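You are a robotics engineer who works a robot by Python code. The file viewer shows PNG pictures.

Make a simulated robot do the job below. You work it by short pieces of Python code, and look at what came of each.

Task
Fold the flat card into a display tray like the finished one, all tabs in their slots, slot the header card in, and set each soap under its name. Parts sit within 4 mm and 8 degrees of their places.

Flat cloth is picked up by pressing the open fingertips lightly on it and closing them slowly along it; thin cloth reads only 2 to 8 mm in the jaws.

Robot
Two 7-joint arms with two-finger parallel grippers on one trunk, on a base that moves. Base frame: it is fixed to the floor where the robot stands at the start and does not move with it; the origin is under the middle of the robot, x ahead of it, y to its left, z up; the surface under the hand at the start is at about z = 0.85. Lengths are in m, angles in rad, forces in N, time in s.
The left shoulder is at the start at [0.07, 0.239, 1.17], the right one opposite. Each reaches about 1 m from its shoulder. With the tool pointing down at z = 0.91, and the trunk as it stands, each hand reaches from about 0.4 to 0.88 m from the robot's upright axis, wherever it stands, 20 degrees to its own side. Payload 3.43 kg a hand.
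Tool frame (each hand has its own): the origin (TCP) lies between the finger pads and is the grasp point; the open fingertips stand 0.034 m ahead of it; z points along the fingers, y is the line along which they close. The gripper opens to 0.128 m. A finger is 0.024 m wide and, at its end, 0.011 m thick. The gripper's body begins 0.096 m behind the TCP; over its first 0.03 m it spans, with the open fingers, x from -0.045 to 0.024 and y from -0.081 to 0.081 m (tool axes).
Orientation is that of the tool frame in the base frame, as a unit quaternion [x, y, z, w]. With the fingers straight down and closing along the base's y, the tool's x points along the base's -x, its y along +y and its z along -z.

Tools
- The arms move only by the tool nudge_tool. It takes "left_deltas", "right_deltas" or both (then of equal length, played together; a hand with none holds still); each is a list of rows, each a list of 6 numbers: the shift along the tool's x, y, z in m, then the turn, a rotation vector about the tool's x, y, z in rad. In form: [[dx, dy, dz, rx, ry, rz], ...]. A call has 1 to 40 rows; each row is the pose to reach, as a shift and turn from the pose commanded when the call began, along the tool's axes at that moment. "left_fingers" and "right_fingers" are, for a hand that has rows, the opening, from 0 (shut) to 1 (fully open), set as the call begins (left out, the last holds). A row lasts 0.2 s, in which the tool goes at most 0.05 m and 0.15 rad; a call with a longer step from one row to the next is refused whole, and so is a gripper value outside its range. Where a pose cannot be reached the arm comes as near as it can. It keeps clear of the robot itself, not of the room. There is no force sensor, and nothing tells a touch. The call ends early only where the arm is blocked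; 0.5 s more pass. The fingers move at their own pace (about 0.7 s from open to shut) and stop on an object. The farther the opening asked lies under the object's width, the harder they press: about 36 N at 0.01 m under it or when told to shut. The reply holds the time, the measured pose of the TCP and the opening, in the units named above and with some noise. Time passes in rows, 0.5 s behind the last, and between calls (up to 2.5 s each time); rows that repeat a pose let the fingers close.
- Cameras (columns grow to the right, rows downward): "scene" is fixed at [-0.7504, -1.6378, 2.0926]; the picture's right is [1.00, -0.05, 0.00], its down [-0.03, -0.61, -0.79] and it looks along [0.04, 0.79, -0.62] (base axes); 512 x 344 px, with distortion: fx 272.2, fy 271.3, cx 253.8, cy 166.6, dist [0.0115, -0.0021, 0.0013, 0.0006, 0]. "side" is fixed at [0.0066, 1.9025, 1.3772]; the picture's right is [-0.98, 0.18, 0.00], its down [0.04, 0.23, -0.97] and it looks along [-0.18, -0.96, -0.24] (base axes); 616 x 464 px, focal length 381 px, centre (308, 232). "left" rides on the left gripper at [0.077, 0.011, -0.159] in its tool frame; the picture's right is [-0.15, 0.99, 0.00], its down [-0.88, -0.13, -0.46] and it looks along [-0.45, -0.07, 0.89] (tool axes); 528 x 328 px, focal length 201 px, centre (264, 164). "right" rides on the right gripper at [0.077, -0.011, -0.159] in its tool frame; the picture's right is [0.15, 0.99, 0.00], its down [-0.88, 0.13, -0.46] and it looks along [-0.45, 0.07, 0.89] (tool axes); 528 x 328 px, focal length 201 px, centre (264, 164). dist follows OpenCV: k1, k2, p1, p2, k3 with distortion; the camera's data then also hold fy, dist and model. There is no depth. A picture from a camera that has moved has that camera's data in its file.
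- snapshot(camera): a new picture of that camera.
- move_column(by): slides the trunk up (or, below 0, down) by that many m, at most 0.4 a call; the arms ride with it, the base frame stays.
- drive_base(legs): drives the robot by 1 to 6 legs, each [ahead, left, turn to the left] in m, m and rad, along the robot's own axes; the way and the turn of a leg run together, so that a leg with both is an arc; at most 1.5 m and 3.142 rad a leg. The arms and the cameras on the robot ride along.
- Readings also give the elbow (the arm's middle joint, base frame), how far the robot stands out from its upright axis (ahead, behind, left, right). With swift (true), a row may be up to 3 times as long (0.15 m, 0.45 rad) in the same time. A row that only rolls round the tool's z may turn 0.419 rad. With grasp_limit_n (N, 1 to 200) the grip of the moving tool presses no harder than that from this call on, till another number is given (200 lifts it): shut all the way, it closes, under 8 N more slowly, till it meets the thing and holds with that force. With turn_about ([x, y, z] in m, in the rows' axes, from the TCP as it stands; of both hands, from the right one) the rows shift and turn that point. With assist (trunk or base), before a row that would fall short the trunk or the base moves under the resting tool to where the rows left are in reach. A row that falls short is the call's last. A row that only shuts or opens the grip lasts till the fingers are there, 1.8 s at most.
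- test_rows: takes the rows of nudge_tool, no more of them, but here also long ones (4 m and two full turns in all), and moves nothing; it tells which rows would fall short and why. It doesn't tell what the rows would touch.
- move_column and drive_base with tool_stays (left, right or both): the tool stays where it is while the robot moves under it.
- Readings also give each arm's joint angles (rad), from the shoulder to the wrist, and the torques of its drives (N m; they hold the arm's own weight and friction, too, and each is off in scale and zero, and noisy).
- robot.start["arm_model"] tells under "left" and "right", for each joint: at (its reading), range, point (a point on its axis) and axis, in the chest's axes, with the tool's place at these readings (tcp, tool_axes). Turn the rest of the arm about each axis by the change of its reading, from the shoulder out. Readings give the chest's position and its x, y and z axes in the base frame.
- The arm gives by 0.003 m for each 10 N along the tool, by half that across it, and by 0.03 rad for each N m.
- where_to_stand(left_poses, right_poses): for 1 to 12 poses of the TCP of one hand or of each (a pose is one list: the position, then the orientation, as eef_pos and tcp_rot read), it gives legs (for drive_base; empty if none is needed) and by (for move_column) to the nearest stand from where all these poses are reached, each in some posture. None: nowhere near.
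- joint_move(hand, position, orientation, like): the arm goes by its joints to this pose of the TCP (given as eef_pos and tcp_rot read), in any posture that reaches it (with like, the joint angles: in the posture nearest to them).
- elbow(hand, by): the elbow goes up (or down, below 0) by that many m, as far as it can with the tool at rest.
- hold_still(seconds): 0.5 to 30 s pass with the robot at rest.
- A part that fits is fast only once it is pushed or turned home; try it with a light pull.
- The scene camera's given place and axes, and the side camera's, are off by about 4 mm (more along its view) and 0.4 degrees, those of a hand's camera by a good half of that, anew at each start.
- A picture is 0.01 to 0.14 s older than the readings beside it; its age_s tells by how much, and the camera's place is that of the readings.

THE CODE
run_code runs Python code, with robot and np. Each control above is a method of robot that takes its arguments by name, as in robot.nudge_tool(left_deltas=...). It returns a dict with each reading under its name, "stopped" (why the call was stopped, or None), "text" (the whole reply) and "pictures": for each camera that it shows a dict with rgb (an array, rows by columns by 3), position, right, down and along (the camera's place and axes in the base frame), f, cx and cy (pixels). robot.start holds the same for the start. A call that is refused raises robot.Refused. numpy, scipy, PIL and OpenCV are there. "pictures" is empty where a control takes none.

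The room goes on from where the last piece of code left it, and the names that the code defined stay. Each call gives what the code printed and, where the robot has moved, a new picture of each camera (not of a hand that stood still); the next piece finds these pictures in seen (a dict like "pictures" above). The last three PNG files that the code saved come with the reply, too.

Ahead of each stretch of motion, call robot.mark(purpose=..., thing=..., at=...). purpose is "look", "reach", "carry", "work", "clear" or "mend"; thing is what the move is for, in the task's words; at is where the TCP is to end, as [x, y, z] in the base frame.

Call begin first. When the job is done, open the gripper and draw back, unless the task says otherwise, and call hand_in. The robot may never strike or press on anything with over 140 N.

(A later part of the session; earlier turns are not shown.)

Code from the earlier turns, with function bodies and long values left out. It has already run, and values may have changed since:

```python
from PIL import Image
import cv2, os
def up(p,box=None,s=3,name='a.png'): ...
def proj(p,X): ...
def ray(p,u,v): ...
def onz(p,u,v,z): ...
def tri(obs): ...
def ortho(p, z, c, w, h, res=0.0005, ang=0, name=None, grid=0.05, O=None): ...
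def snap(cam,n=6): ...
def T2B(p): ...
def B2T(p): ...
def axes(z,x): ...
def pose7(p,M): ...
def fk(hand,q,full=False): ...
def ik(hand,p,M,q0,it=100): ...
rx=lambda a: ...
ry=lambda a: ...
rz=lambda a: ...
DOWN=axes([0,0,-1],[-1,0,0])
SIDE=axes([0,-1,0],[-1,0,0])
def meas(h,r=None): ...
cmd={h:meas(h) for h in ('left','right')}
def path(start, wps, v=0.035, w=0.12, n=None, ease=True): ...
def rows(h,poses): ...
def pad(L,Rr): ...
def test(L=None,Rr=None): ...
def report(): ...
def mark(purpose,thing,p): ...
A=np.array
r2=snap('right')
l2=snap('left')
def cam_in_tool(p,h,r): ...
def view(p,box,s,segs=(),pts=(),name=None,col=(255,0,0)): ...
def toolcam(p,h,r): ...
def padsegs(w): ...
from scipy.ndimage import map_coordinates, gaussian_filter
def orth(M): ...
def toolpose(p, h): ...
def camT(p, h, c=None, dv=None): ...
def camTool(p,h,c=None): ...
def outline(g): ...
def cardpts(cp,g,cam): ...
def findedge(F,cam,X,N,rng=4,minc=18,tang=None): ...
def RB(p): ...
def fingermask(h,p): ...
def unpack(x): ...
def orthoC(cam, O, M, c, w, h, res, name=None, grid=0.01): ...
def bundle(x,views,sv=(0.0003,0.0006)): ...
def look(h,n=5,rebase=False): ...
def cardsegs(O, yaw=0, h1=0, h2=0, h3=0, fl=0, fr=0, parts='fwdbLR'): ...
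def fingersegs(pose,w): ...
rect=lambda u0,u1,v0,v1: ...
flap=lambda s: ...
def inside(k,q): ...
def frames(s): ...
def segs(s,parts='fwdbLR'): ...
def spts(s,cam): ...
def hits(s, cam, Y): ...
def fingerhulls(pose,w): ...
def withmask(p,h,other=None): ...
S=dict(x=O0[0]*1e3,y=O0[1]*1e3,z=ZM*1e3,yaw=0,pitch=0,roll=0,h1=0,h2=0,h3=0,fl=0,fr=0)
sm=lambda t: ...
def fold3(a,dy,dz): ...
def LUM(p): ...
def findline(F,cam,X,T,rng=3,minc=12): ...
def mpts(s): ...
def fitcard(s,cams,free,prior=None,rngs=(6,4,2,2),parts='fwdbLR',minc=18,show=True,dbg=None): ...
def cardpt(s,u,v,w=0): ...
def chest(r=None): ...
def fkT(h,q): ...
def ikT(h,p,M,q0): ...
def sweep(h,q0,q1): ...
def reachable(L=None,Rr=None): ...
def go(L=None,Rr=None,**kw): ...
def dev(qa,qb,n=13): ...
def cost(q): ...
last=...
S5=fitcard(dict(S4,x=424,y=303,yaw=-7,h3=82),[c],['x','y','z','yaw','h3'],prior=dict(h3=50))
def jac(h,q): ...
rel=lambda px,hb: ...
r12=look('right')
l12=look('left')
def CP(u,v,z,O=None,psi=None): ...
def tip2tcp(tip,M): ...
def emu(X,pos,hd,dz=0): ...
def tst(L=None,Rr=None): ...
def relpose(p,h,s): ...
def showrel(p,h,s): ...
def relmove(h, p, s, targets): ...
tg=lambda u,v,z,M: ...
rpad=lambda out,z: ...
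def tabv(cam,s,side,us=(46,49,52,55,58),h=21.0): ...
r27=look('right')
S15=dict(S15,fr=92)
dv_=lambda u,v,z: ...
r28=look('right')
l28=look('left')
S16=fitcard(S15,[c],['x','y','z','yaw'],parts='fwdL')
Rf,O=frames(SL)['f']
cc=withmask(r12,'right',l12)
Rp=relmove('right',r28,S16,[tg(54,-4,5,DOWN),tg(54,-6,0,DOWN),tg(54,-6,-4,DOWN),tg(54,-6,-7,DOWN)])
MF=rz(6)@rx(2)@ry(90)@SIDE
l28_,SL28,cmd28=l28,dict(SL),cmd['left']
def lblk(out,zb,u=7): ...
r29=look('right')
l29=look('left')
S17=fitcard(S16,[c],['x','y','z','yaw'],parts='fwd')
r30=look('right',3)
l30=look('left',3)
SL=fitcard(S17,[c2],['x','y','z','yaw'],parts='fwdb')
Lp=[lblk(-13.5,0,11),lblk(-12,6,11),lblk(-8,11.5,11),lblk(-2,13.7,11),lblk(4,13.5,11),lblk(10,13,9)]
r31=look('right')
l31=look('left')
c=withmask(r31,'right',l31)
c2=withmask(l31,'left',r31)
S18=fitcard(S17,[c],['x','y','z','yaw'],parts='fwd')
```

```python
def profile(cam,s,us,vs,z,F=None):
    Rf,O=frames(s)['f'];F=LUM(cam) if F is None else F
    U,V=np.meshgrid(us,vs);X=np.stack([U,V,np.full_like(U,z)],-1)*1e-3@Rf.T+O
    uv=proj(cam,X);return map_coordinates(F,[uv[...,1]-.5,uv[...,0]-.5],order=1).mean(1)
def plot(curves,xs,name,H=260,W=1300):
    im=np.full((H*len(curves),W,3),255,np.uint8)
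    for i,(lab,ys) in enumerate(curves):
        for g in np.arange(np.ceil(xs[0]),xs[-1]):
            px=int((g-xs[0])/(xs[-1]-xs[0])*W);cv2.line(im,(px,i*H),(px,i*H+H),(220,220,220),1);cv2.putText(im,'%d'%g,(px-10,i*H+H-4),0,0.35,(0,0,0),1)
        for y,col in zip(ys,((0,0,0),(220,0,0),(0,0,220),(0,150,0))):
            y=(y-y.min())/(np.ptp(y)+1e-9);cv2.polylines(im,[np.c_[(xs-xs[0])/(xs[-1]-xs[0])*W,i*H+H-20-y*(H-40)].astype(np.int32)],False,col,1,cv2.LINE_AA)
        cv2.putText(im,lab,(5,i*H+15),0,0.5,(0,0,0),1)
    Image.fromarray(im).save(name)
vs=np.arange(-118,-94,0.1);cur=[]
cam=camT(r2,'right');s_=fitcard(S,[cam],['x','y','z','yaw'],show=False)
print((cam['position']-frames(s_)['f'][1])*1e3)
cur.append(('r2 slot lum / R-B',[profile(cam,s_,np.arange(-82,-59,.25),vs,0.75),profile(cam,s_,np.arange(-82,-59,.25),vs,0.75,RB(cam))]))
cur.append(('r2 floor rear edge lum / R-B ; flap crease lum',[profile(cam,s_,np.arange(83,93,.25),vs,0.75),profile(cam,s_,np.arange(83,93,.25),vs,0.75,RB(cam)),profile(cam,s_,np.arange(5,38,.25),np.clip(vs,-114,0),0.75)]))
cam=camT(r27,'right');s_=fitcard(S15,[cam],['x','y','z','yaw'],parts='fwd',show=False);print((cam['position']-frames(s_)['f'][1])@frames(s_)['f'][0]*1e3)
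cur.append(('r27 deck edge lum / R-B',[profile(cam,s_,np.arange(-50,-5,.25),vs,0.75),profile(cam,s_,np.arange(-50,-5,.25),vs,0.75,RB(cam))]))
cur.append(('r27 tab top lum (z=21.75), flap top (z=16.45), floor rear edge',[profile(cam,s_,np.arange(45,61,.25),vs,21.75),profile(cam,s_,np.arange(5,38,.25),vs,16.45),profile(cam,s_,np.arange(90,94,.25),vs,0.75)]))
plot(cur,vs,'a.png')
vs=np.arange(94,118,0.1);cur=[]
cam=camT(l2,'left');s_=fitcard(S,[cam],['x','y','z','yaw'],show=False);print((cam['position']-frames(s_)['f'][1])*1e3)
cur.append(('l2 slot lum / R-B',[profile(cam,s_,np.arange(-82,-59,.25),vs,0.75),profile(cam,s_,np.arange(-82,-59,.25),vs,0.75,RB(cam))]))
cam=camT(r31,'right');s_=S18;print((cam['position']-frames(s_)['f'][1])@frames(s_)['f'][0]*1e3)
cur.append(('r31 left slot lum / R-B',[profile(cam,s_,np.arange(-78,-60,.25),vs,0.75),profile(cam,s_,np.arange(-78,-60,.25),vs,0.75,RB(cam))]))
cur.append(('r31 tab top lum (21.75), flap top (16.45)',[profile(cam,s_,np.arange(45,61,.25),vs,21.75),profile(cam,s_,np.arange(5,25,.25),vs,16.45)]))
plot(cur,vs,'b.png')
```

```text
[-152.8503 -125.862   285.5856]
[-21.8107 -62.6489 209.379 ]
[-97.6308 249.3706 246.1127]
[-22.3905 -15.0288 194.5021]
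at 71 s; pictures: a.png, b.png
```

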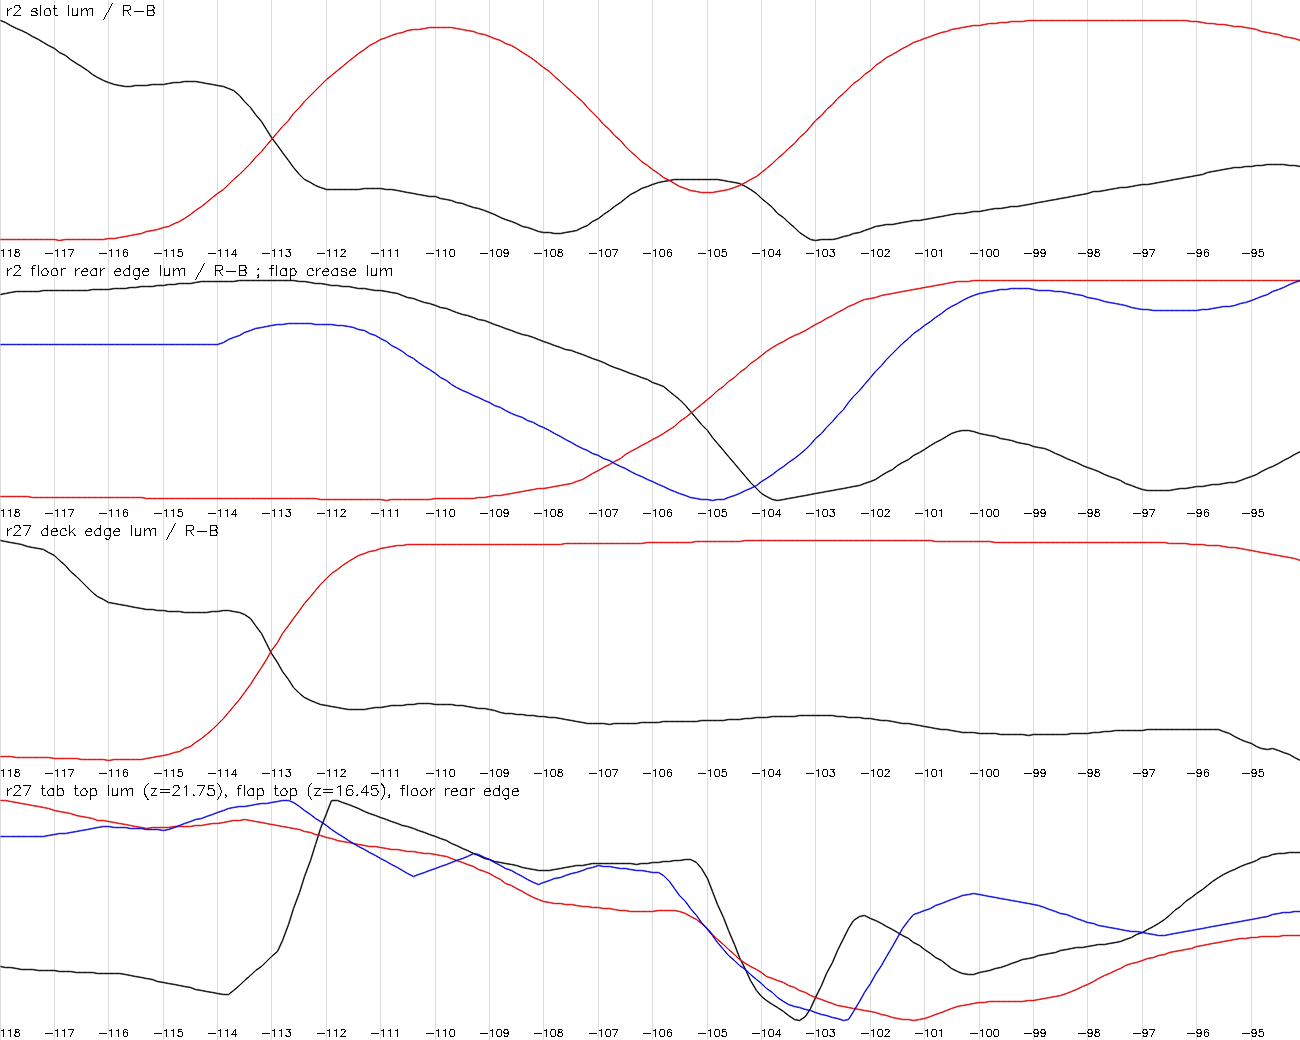

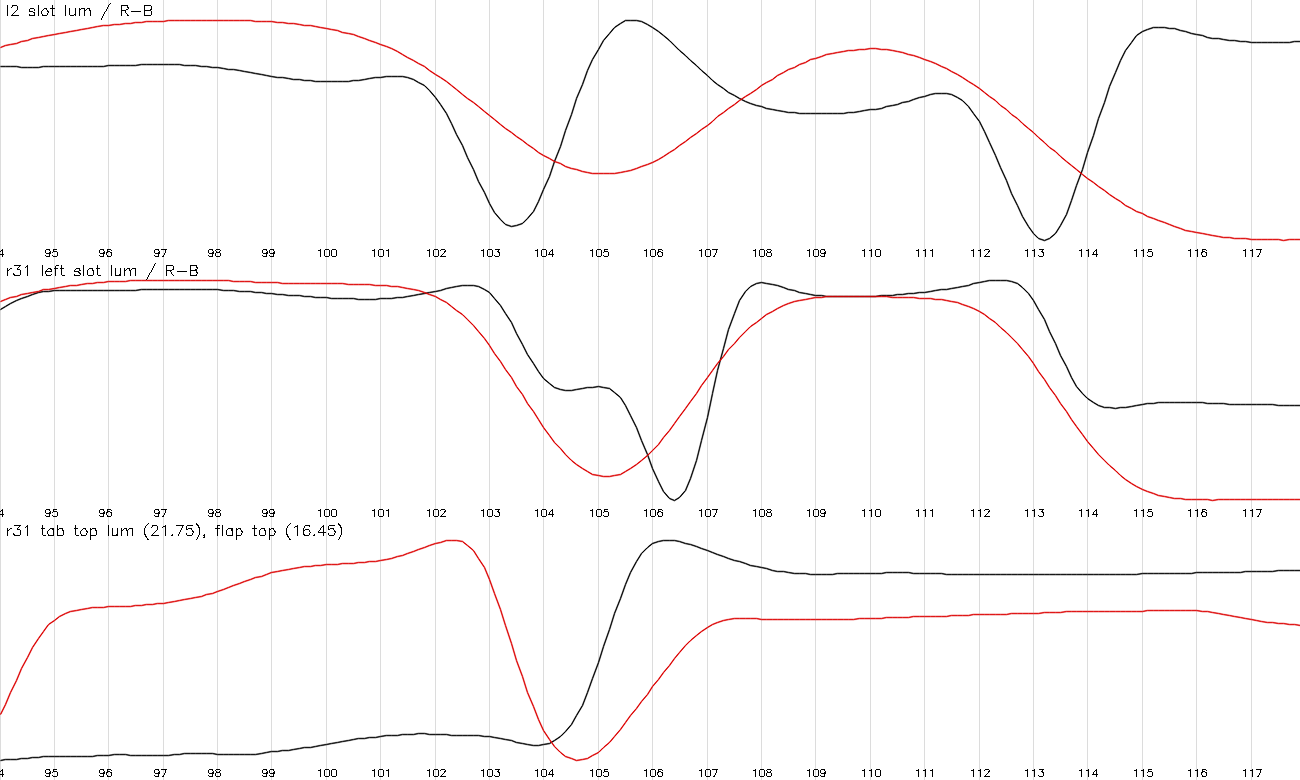

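```python
c2=withmask(l31,'left',r31);SL=fitcard(dict(S18,fl=90),[c2],['x','y','z','yaw'],parts='fwdb');showrel(l31,'left',SL)
view(c2,(190,125,270,175),16,segs(dict(SL,fl=90),'fL'),name='b.png')
Lw=relmove('left',l31,SL,[tg(-5,128,22,rz(4)@ry(80)@SIDE),tg(-65,132,4,ry(15)@SIDE),tg(-78,124,0.5,SIDE),tg(-78,109,0.5,SIDE)])
Lp=path(cmd['left'],Lw[:3],w=0.14)+path(Lw[2],Lw[3:],v=0.008)
mark('reach','flat card: deck',Lp[-1][0])
go(Lp,lf=0.16)
r32=look('right');l32=look('left');c=withmask(r32,'right',l32);c2=withmask(l32,'left',r32)
S19=fitcard(dict(S18,fl=90),[c],['x','y','z','yaw'],parts='fwd');showrel(l32,'left',S19)
view(c,(370,0,470,70),13,segs(S19,'fwd')+fingersegs(toolpose(l32,'left'),last['left_width']),name='a.png');view(c2,(225,100,315,200),9,name='c.png');
```

```text
x=419.9(0.1) y=301.9(0.3) z=852.1(0.1) yaw=-9.2(0.1) | n ['f29+0 w3+0 d103+3 b45+0'] mad 0.17
left tip in card [  9.8 117.   23.5] z-axis [ 0.097 -0.995 -0.035] x-axis [-0.002 -0.035  0.999]
["left joints allow a turn about the tool's z of: [3.316, -3.316]"]
left p [0.3633 0.4541 0.851 ] err mm [-1.1 -0.6 -4. ] rot err deg [ 0.58 -0.07  0.25] w 0.02
    q [0.302, 0.658, -0.267, 1.506, 2.264, -1.545, 0.087] tq [18.56, 11.22, 4.86, 9.85, 0.76, 0.31, -0.55] elbow [0.0617 0.7266 0.8502]
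right p [0.4715 0.2869 0.8861] err mm [-1.   0.2  9.5] rot err deg [-0.12 -0.09  0.06] w 0.1277
    q [1.887, -0.012, -2.201, 1.438, -1.112, 1.025, -1.78] tq [21.26, 2.92, 2.5, -2.79, -0.47, -0.9, -0.13] elbow [0.3371 0.0169 1.2835]
right true [0.4715 0.2885 0.8865] err [-1.    1.82  9.86] [-0.19 -0.12  0.16]
left true [0.3635 0.4547 0.8507] err [-0.87 -0.03 -4.29] [ 0.54 -0.09  0.24]
x=419.7(0.1) y=302.1(0.1) z=851.4(0.1) yaw=-8.9(0.1) | n ['f32+0 w7+0 d56+0'] mad 0.12
left tip in card [-79.2 108.   -0.8] z-axis [ 0.002 -1.    -0.004] x-axis [-1.    -0.002  0.004]
at 75 s; pictures: scene, left, side, b.png, a.png, c.png
```

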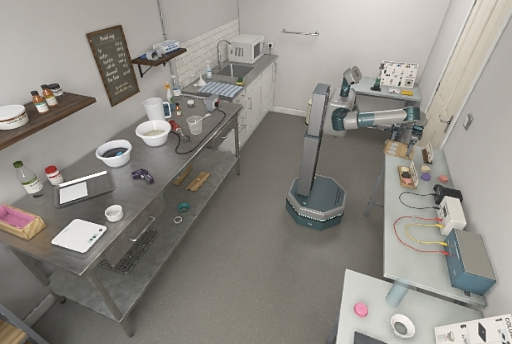

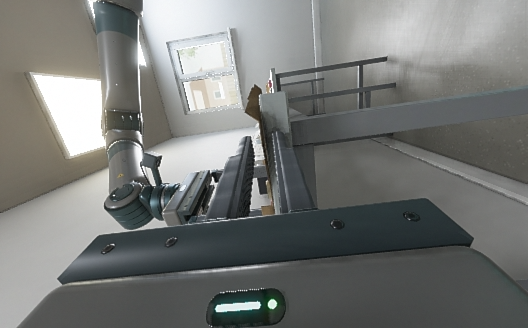

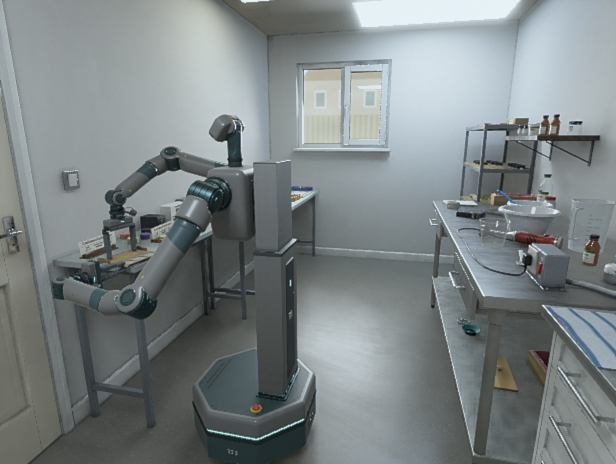

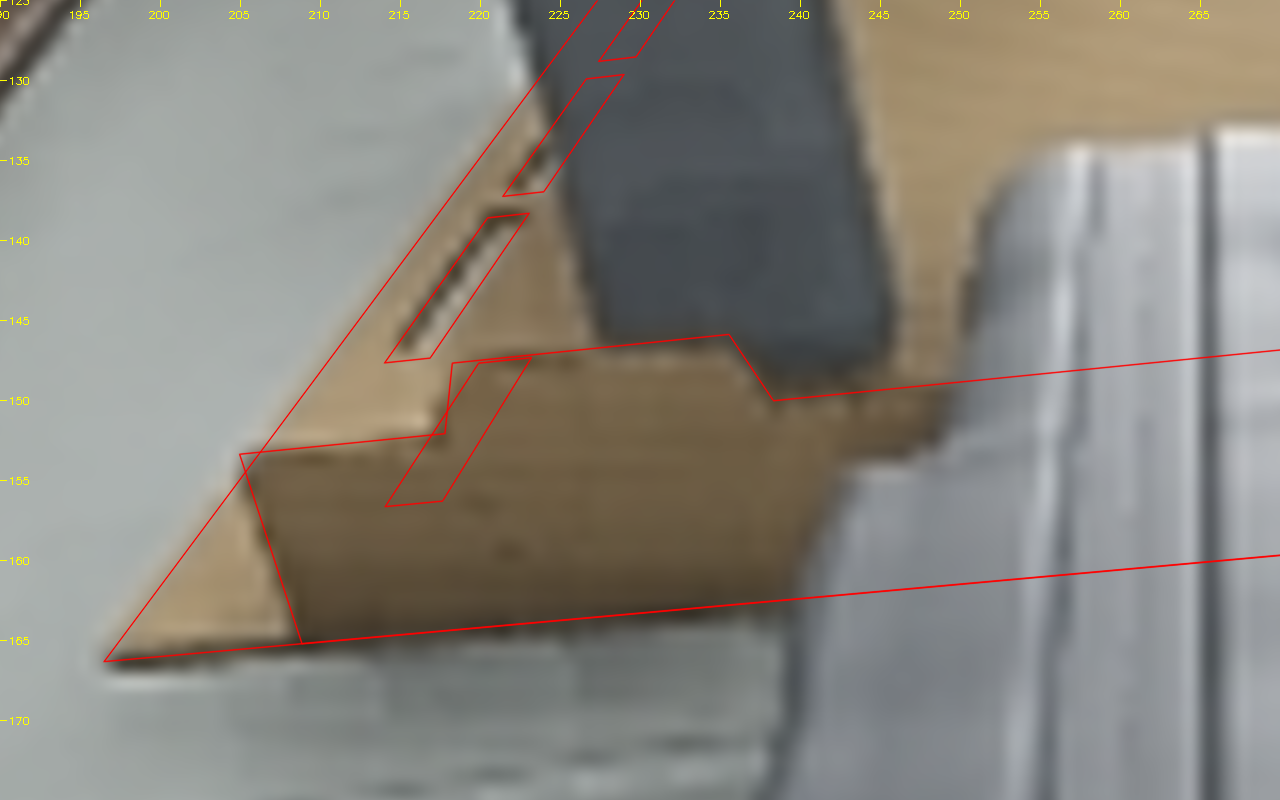

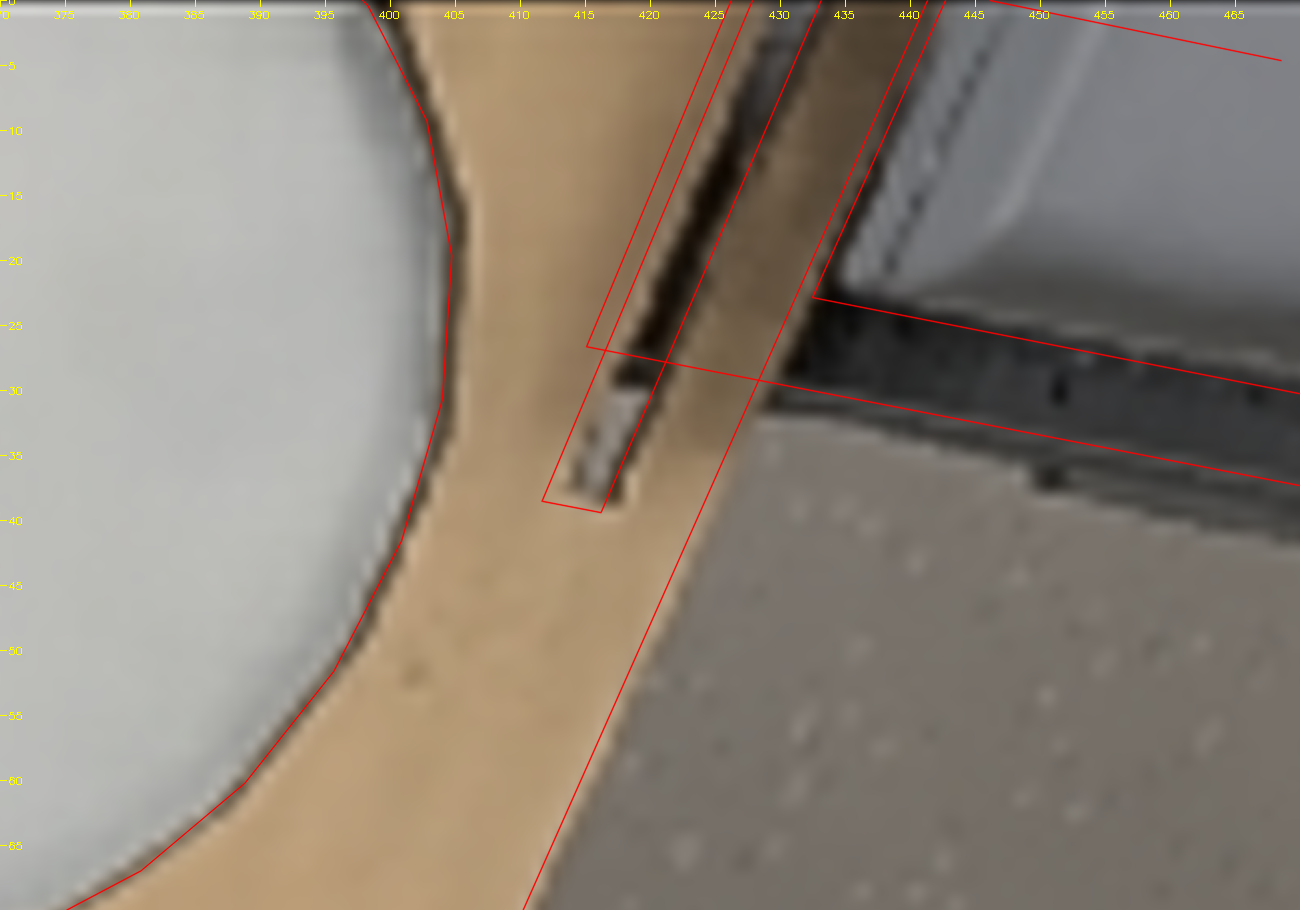

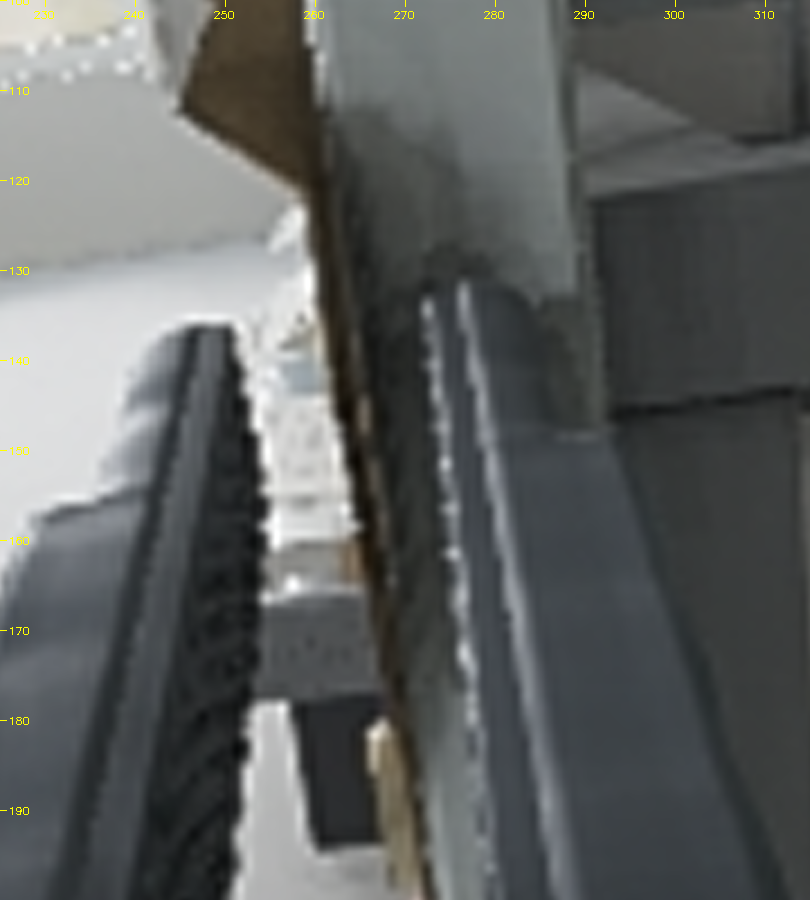

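```python
Rf=frames(S19)['f'][0];pL,ML=cmd['left']
go([(pL+dv_(0,-1.2,0.3),ML)],quiet=True)
go([cmd['left']],lf=0)
r33=look('right');l33=look('left');c=withmask(r33,'right',l33)
S20=fitcard(S19,[c],['x','y','z','yaw'],parts='fwd');showrel(l33,'left',S20);showrel(r33,'right',S20)
view(c,(370,0,470,70),13,segs(S20,'fwd')+fingersegs(toolpose(l33,'left'),0.0015),name='a.png')
vs=np.arange(98,118,0.1);cur=[('pinch',[profile(c,S20,np.arange(-78,-69,.25),vs,0.75),profile(c,S20,np.arange(-50,-30,.25),vs,0.75)])]
plot(cur,vs,'b.png')
```

```text
["left joints allow a turn about the tool's z of: [3.316, -3.316]"]
["left joints allow a turn about the tool's z of: [3.316, -3.316]"]
left p [0.3638 0.4528 0.8521] err mm [-0.4 -0.7 -3.2] rot err deg [ 0.58 -0.07  0.25] w 0.0013
    q [0.302, 0.656, -0.269, 1.508, 2.262, -1.543, 0.087] tq [18.06, 10.57, 4.71, 10.22, 0.8, 0.15, -0.55] elbow [0.0621 0.7259 0.8502]
right p [0.4715 0.2869 0.8861] err mm [-1.   0.2  9.5] rot err deg [-0.12 -0.09  0.06] w 0.1277
    q [1.887, -0.012, -2.201, 1.438, -1.112, 1.025, -1.78] tq [21.47, 3.06, 2.43, -2.61, -0.48, -0.97, -0.08] elbow [0.3371 0.0169 1.2835]
right true [0.4715 0.2885 0.8865] err [-1.    1.81  9.86] [-0.2  -0.12  0.16]
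left true [0.3641 0.4514 0.852 ] err [-0.08 -2.06 -3.28] [ 0.56 -0.06  0.19]
x=419.8(0.1) y=302.0(0.1) z=851.3(0.1) yaw=-9.0(0.1) | n ['f32+0 w7+0 d57+0'] mad 0.12
left tip in card [-78.2 104.9   0.5] z-axis [ 0.001 -1.    -0.004] x-axis [-1.    -0.001  0.004]
right tip in card [53.3 -5.3  1.2] z-axis [ 0.003 -0.001 -1.   ] x-axis [-1.    -0.002 -0.003]
at 76 s; pictures: scene, left, side, a.png, b.png
```

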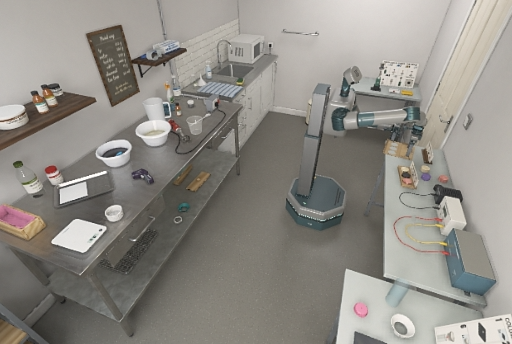

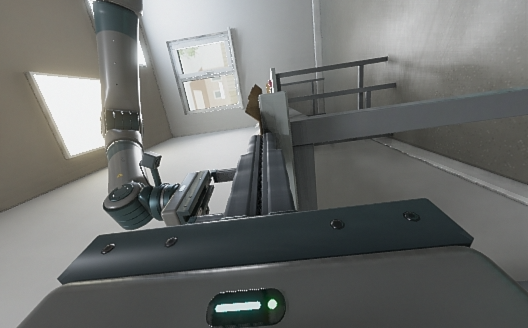

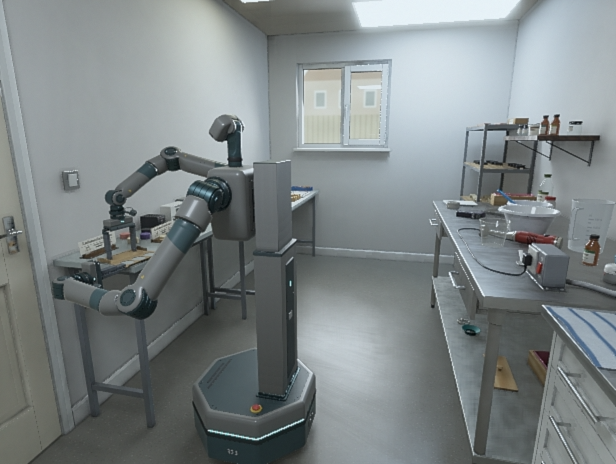

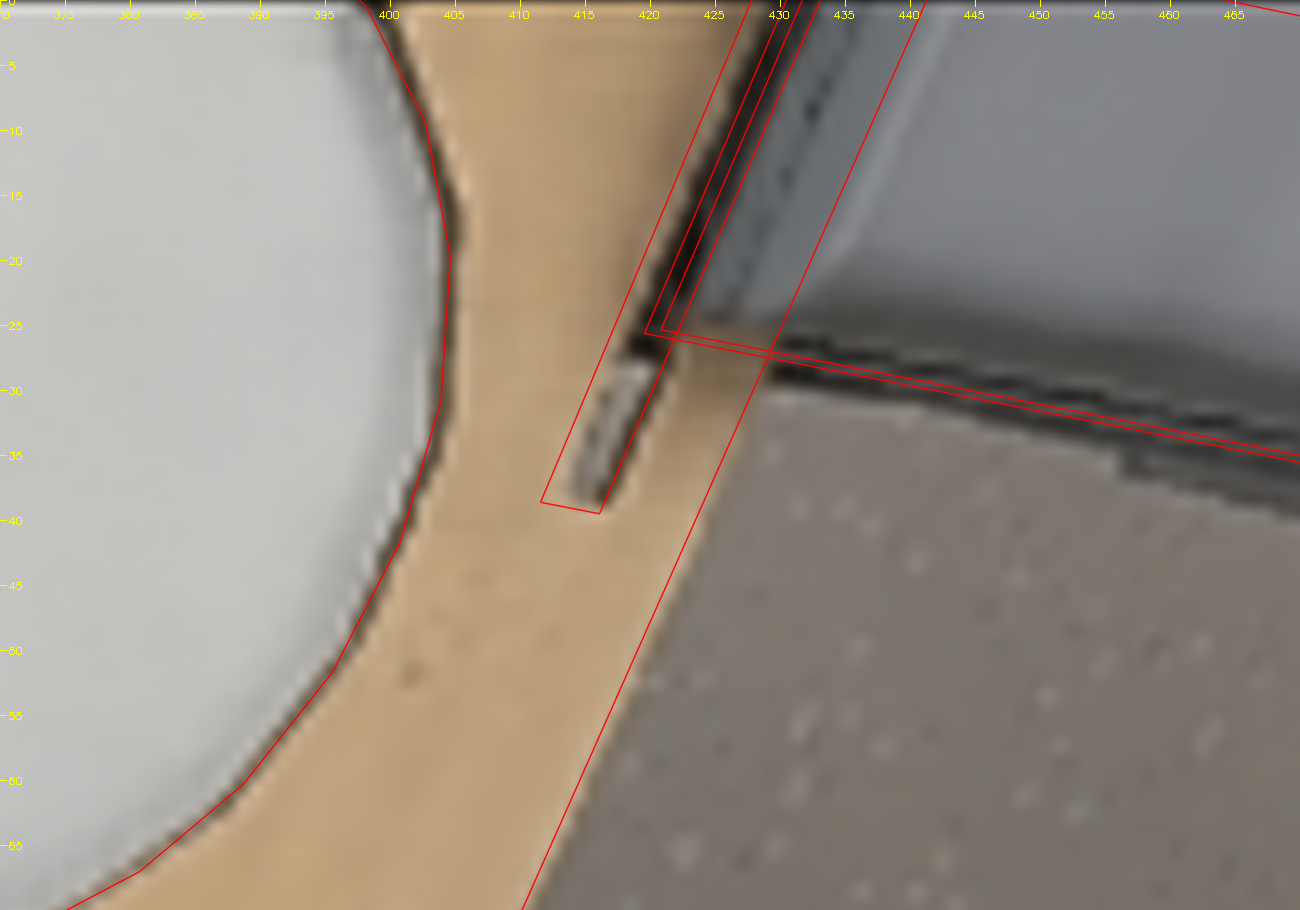

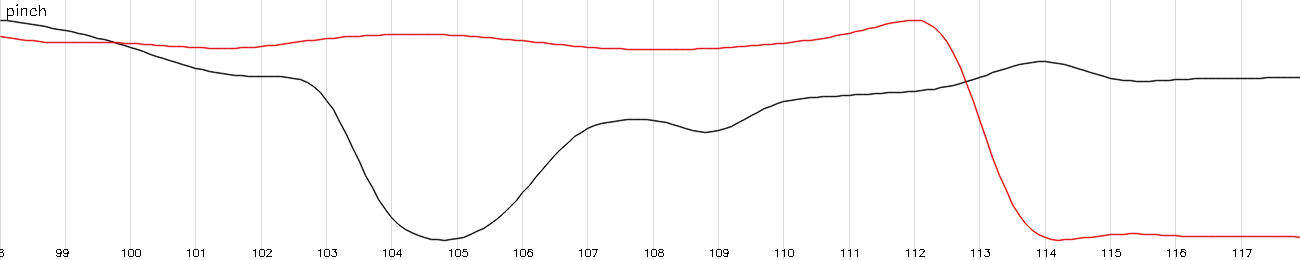

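```python
pL,ML=cmd['left']
mark('mend','flat card: deck',pL)
go([(pL+dv_(0,1.5,0),ML)],lf=0.05,quiet=True)
go([cmd['left']],lf=0)
r33=look('right');l33=look('left');c=withmask(r33,'right',l33)
S20=fitcard(S19,[c],['x','y','z','yaw'],parts='fwd');showrel(l33,'left',S20)
view(c,(370,0,470,70),13,name='a.png')
vs=np.arange(98,118,0.1);cur=[('pinch',[profile(c,S20,np.arange(-78,-69,.25),vs,0.75),profile(c,S20,np.arange(-50,-30,.25),vs,0.75)])]
plot(cur,vs,'b.png')
```

```text
["left joints allow a turn about the tool's z of: [3.316, -3.316]"]
["left joints allow a turn about the tool's z of: [3.316, -3.316]"]
left p [0.3625 0.4545 0.8508] err mm [-2.  -0.5 -4.5] rot err deg [0.38 0.15 0.32] w 0.001
    q [0.302, 0.66, -0.265, 1.508, 2.265, -1.545, 0.089] tq [18.78, 12.96, 5.64, 10.17, 1.08, -0.07, -0.69] elbow [0.0622 0.726  0.8503]
right p [0.4715 0.2869 0.8861] err mm [-1.   0.2  9.5] rot err deg [-0.12 -0.09  0.06] w 0.1277
    q [1.887, -0.012, -2.201, 1.438, -1.112, 1.025, -1.78] tq [21.14, 2.74, 2.71, -2.68, -0.56, -0.84, -0.13] elbow [0.3371 0.0169 1.2835]
right true [0.4715 0.2885 0.8865] err [-0.93  1.8   9.83] [-0.19 -0.1   0.17]
left true [0.363  0.455  0.8509] err [-1.42  0.01 -4.37] [0.47 0.09 0.19]
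x=419.8(0.1) y=302.0(0.1) z=851.3(0.1) yaw=-8.9(0.1) | n ['f32+0 w7+0 d57+0'] mad 0.12
left tip in card [-79.8 108.3  -0.5] z-axis [ 0.001 -1.    -0.002] x-axis [-1.    -0.001  0.007]
at 77 s; pictures: scene, side, a.png, b.png
```

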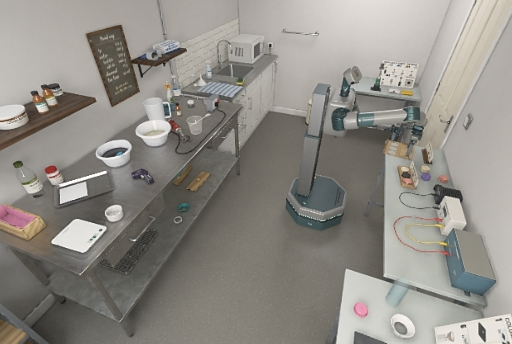

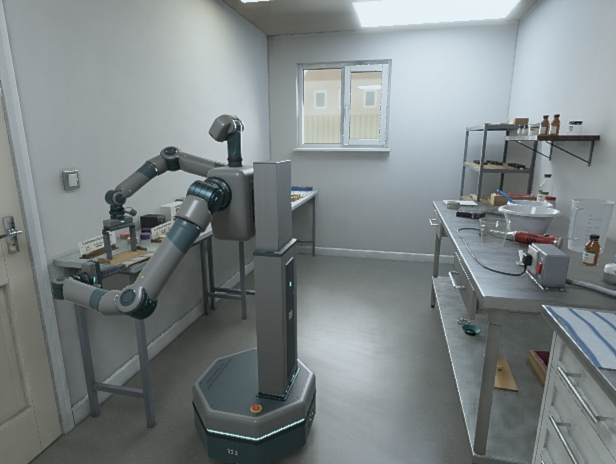

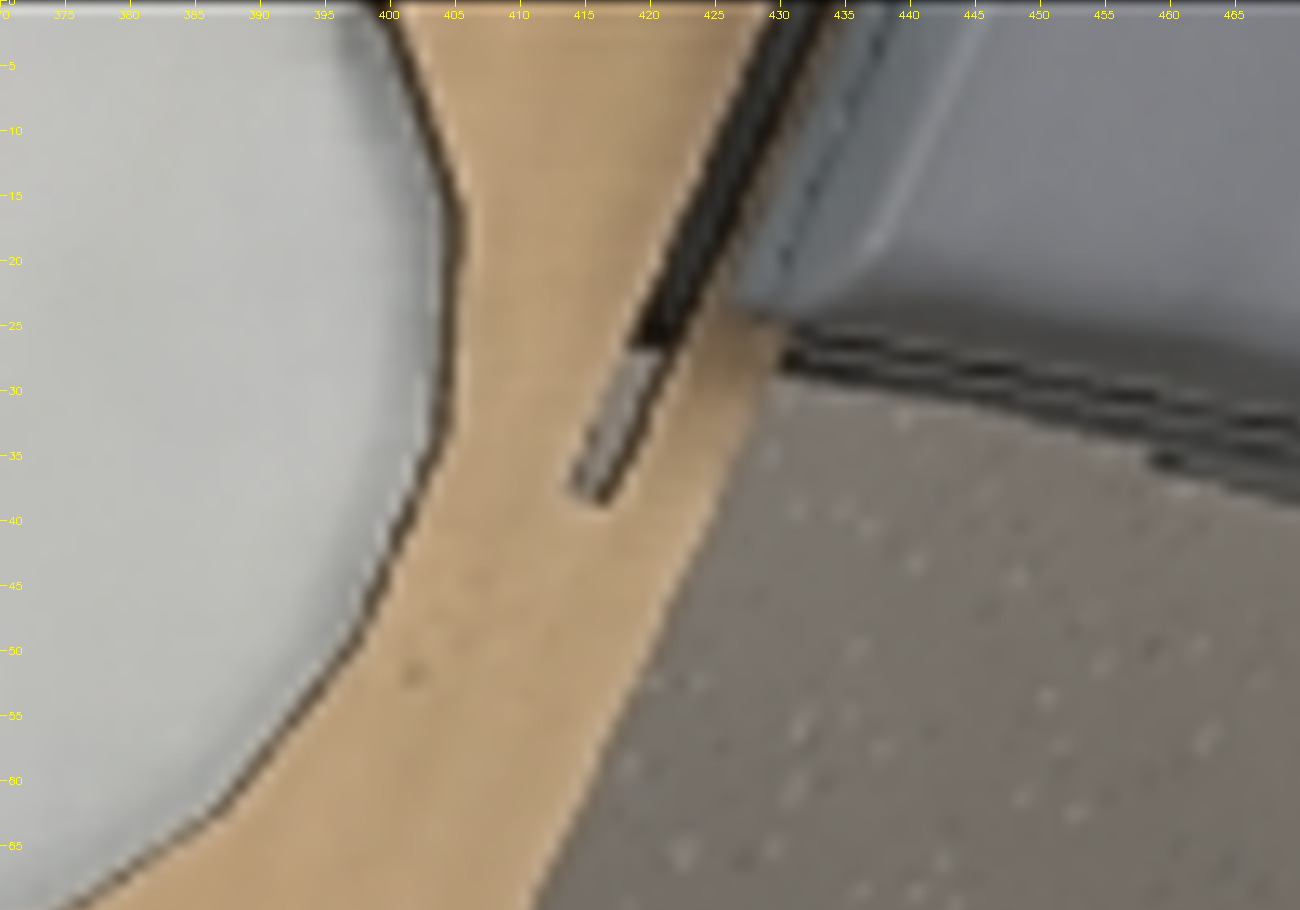

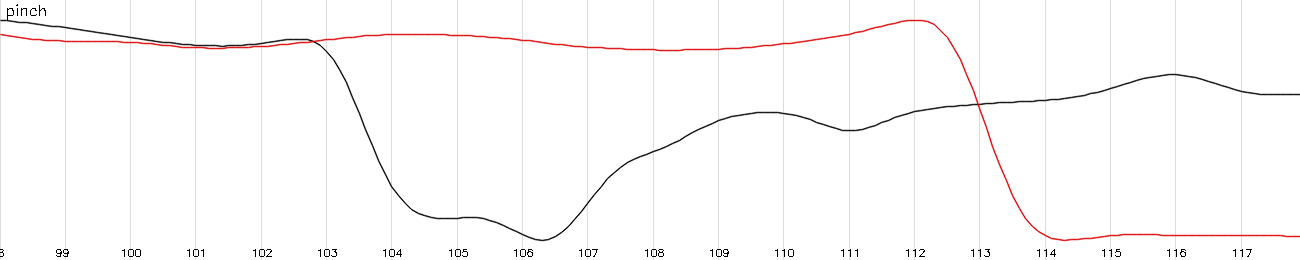

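```python
r34=look('right');l34=look('left');sd34=snap('side');sc34=snap('scene')
view(camT(r34,'right'),(0,0,528,328),2.5,segs(S20),name='r.png')
view(camT(l34,'left'),(0,0,528,328),2.5,segs(S20),name='l.png')
Image.fromarray(sd34['rgb']).resize((1232,928),Image.BICUBIC).save('s.png')
report()
```

```text
right true [0.4715 0.2885 0.8865] err [-0.93  1.8   9.83] [-0.19 -0.1   0.17]
left true [0.363  0.455  0.8509] err [-1.42  0.01 -4.37] [0.47 0.09 0.19]
left p [0.3625 0.4545 0.8508] err mm [-2.  -0.5 -4.5] rot err deg [0.38 0.15 0.32] w 0.001
    q [0.302, 0.66, -0.265, 1.508, 2.265, -1.545, 0.089] tq [18.78, 12.96, 5.64, 10.17, 1.08, -0.07, -0.69] elbow [0.0622 0.726  0.8503]
right p [0.4715 0.2869 0.8861] err mm [-1.   0.2  9.5] rot err deg [-0.12 -0.09  0.06] w 0.1277
    q [1.887, -0.012, -2.201, 1.438, -1.112, 1.025, -1.78] tq [21.14, 2.74, 2.71, -2.68, -0.56, -0.84, -0.13] elbow [0.3371 0.0169 1.2835]
at 77 s; pictures: r.png, l.png, s.png
```

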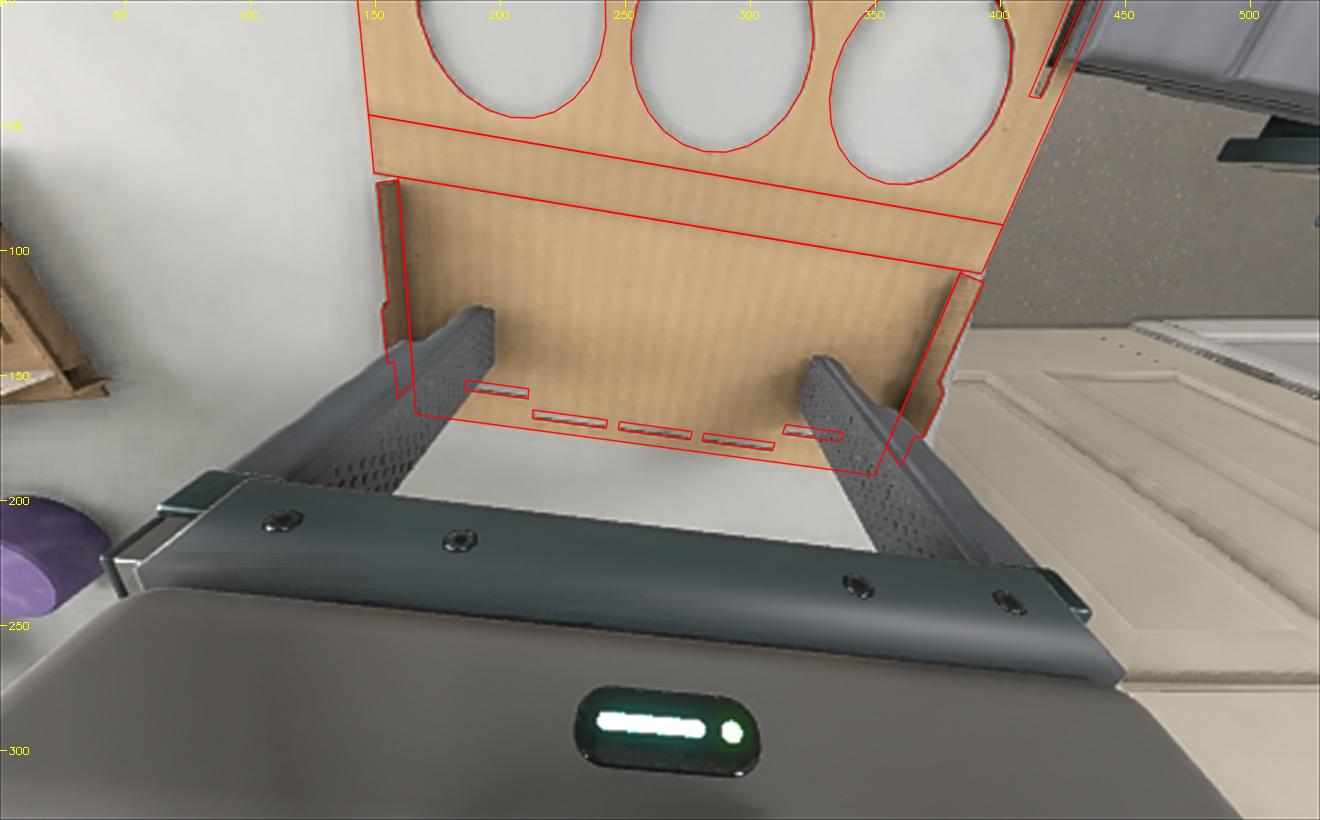

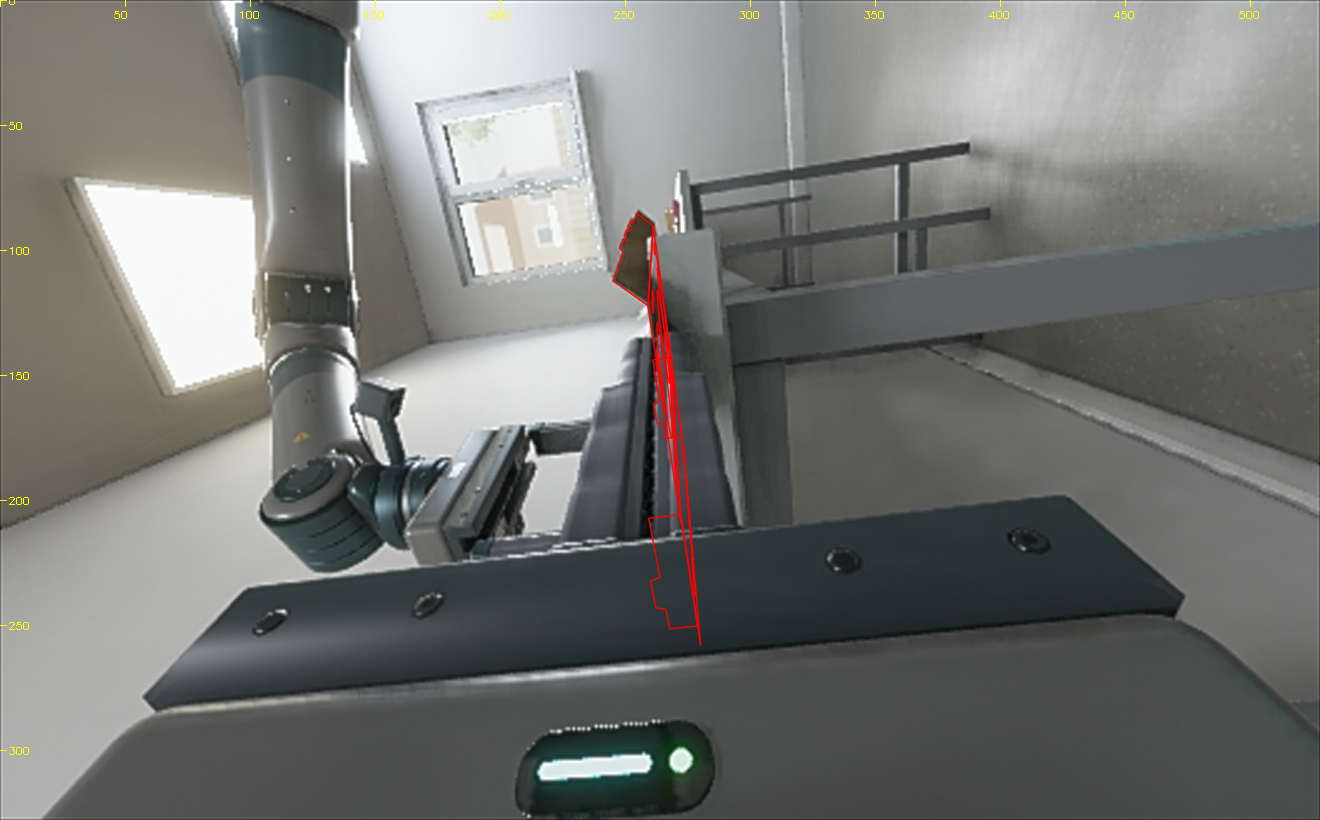

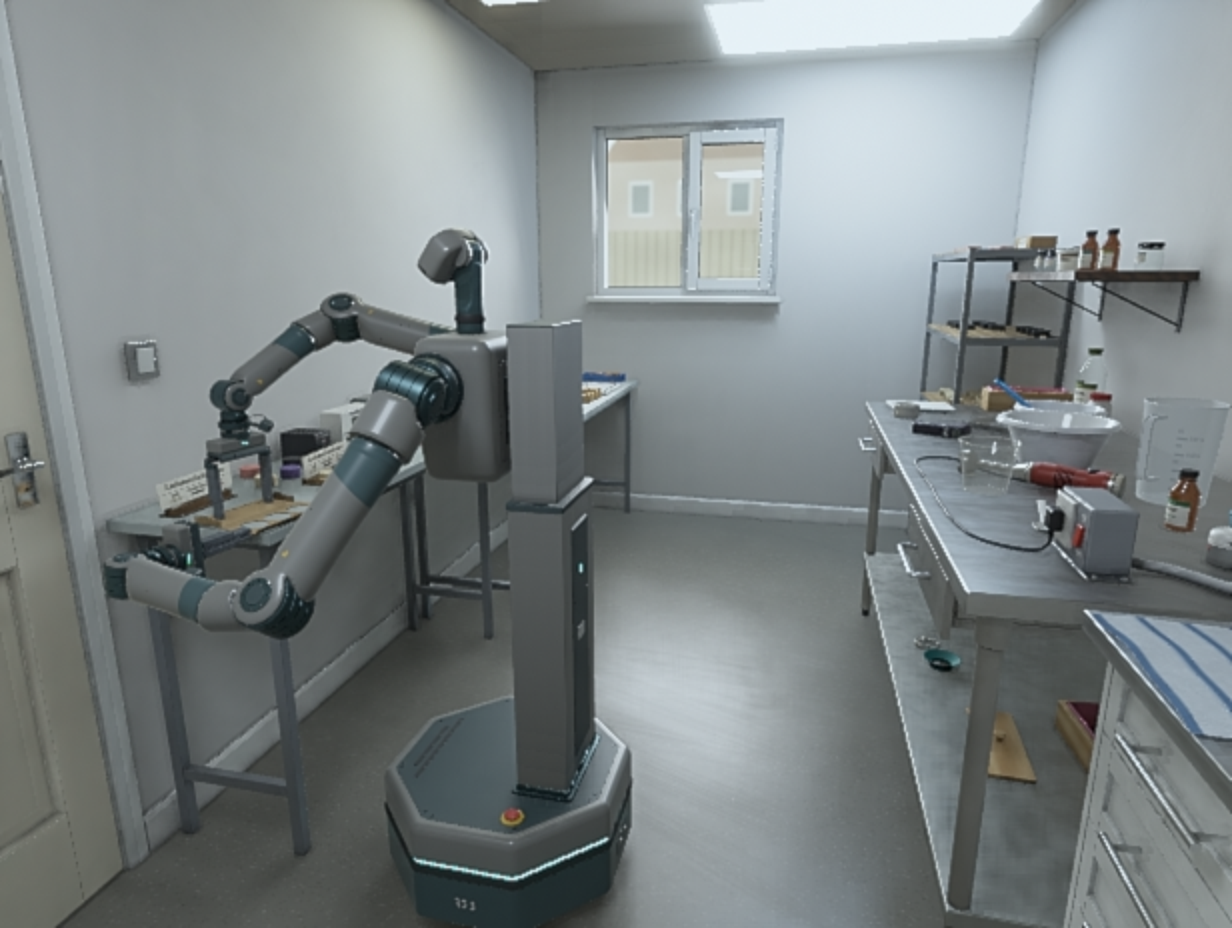

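```python
c=withmask(r34,'right',l34)
S21=fitcard(S20,[c],['x','y','yaw','z'],parts='fwd')
showrel(r34,'right',S21);showrel(l34,'left',S21)
print(tabv(c,S21,-1),tabv(c,S21,1))
```

```text
x=419.8(0.1) y=302.0(0.1) yaw=-8.9(0.1) z=851.4(0.1) | n ['f32+0 w7+0 d57+0'] mad 0.14
right tip in card [53.3 -5.4  1.1] z-axis [ 0.002 -0.001 -1.   ] x-axis [-1.    -0.001 -0.002]
left tip in card [-79.8 108.3  -0.6] z-axis [ 0.001 -1.    -0.002] x-axis [-1.    -0.001  0.007]
[] [104.77 104.64]
at 77 s; pictures: none, as the robot has not moved
```

```python
Rf,O=frames(S21)['f']
def abs_(s,u,v,z,M):
    Rf,O=frames(s)['f'];t,M2=tg(u,v,z,M);return (O+Rf@t,Rf@M2)
w1=abs_(S21,53,-7,14,DOWN);w2=abs_(S21,53,-29.2,17,DOWN)
print(w1[0],w2[0],cmd['right'][0])
mark('work','right side flap of the card',w2[0])
P=path(cmd['right'],[w1,w2],v=0.012)
print(len(P))
go(None,P)
r35=look('right');c=withmask(r35,'right',l34)
S22=fitcard(S21,[c],['x','y','yaw','z','fr','fl'],parts='fwdLR')
showrel(r35,'right',S22)
view(c,(110,50,230,190),8,segs(S22)+fingersegs(toolpose(r35,'right'),last['right_width']),name='r.png')
view(c,(110,50,230,190),8,name='r2.png')
```

```text
[0.4711 0.2869 0.8994] [0.4676 0.265  0.9024] [0.4725 0.2867 0.8766]
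5
["right joints allow a turn about the tool's z of: [5.061, -1.222]"]
left p [0.3629 0.4548 0.8503] err mm [-1.6 -0.2 -5. ] rot err deg [ 0.32 -0.02  0.15] w 0.001
    q [0.302, 0.667, -0.278, 1.51, 2.276, -1.538, 0.08] tq [19.74, 11.67, 4.82, 9.29, 0.91, 0.31, -0.58] elbow [0.061  0.7305 0.8552]
right p [0.4676 0.2646 0.9027] err mm [-0.  -0.4  0.3] rot err deg [ 0.    0.   -0.03] w 0.1278
    q [1.934, 0.04, -2.206, 1.508, -1.103, 1.021, -1.782] tq [29.42, 3.53, 7.23, -4.38, -0.02, -0.46, -0.13] elbow [ 0.3288 -0.0039  1.3042]
right true [0.4672 0.265  0.9034] err [-0.4  -0.01  1.08] [-0.    0.04 -0.  ]
x=419.9(0.1) y=301.4(0.1) yaw=-9.1(0.1) z=851.7(0.1) fr=84.0(0.7) fl=89.2(0.6) | n ['f33+0 w7+0 d67+0 L13+0 R8+0'] mad 0.09
right tip in card [ 52.4 -28.6  17.7] z-axis [-0.001 -0.    -1.   ] x-axis [-1.    -0.002  0.001]
at 78 s; pictures: scene, right, side, r.png, r2.png
```

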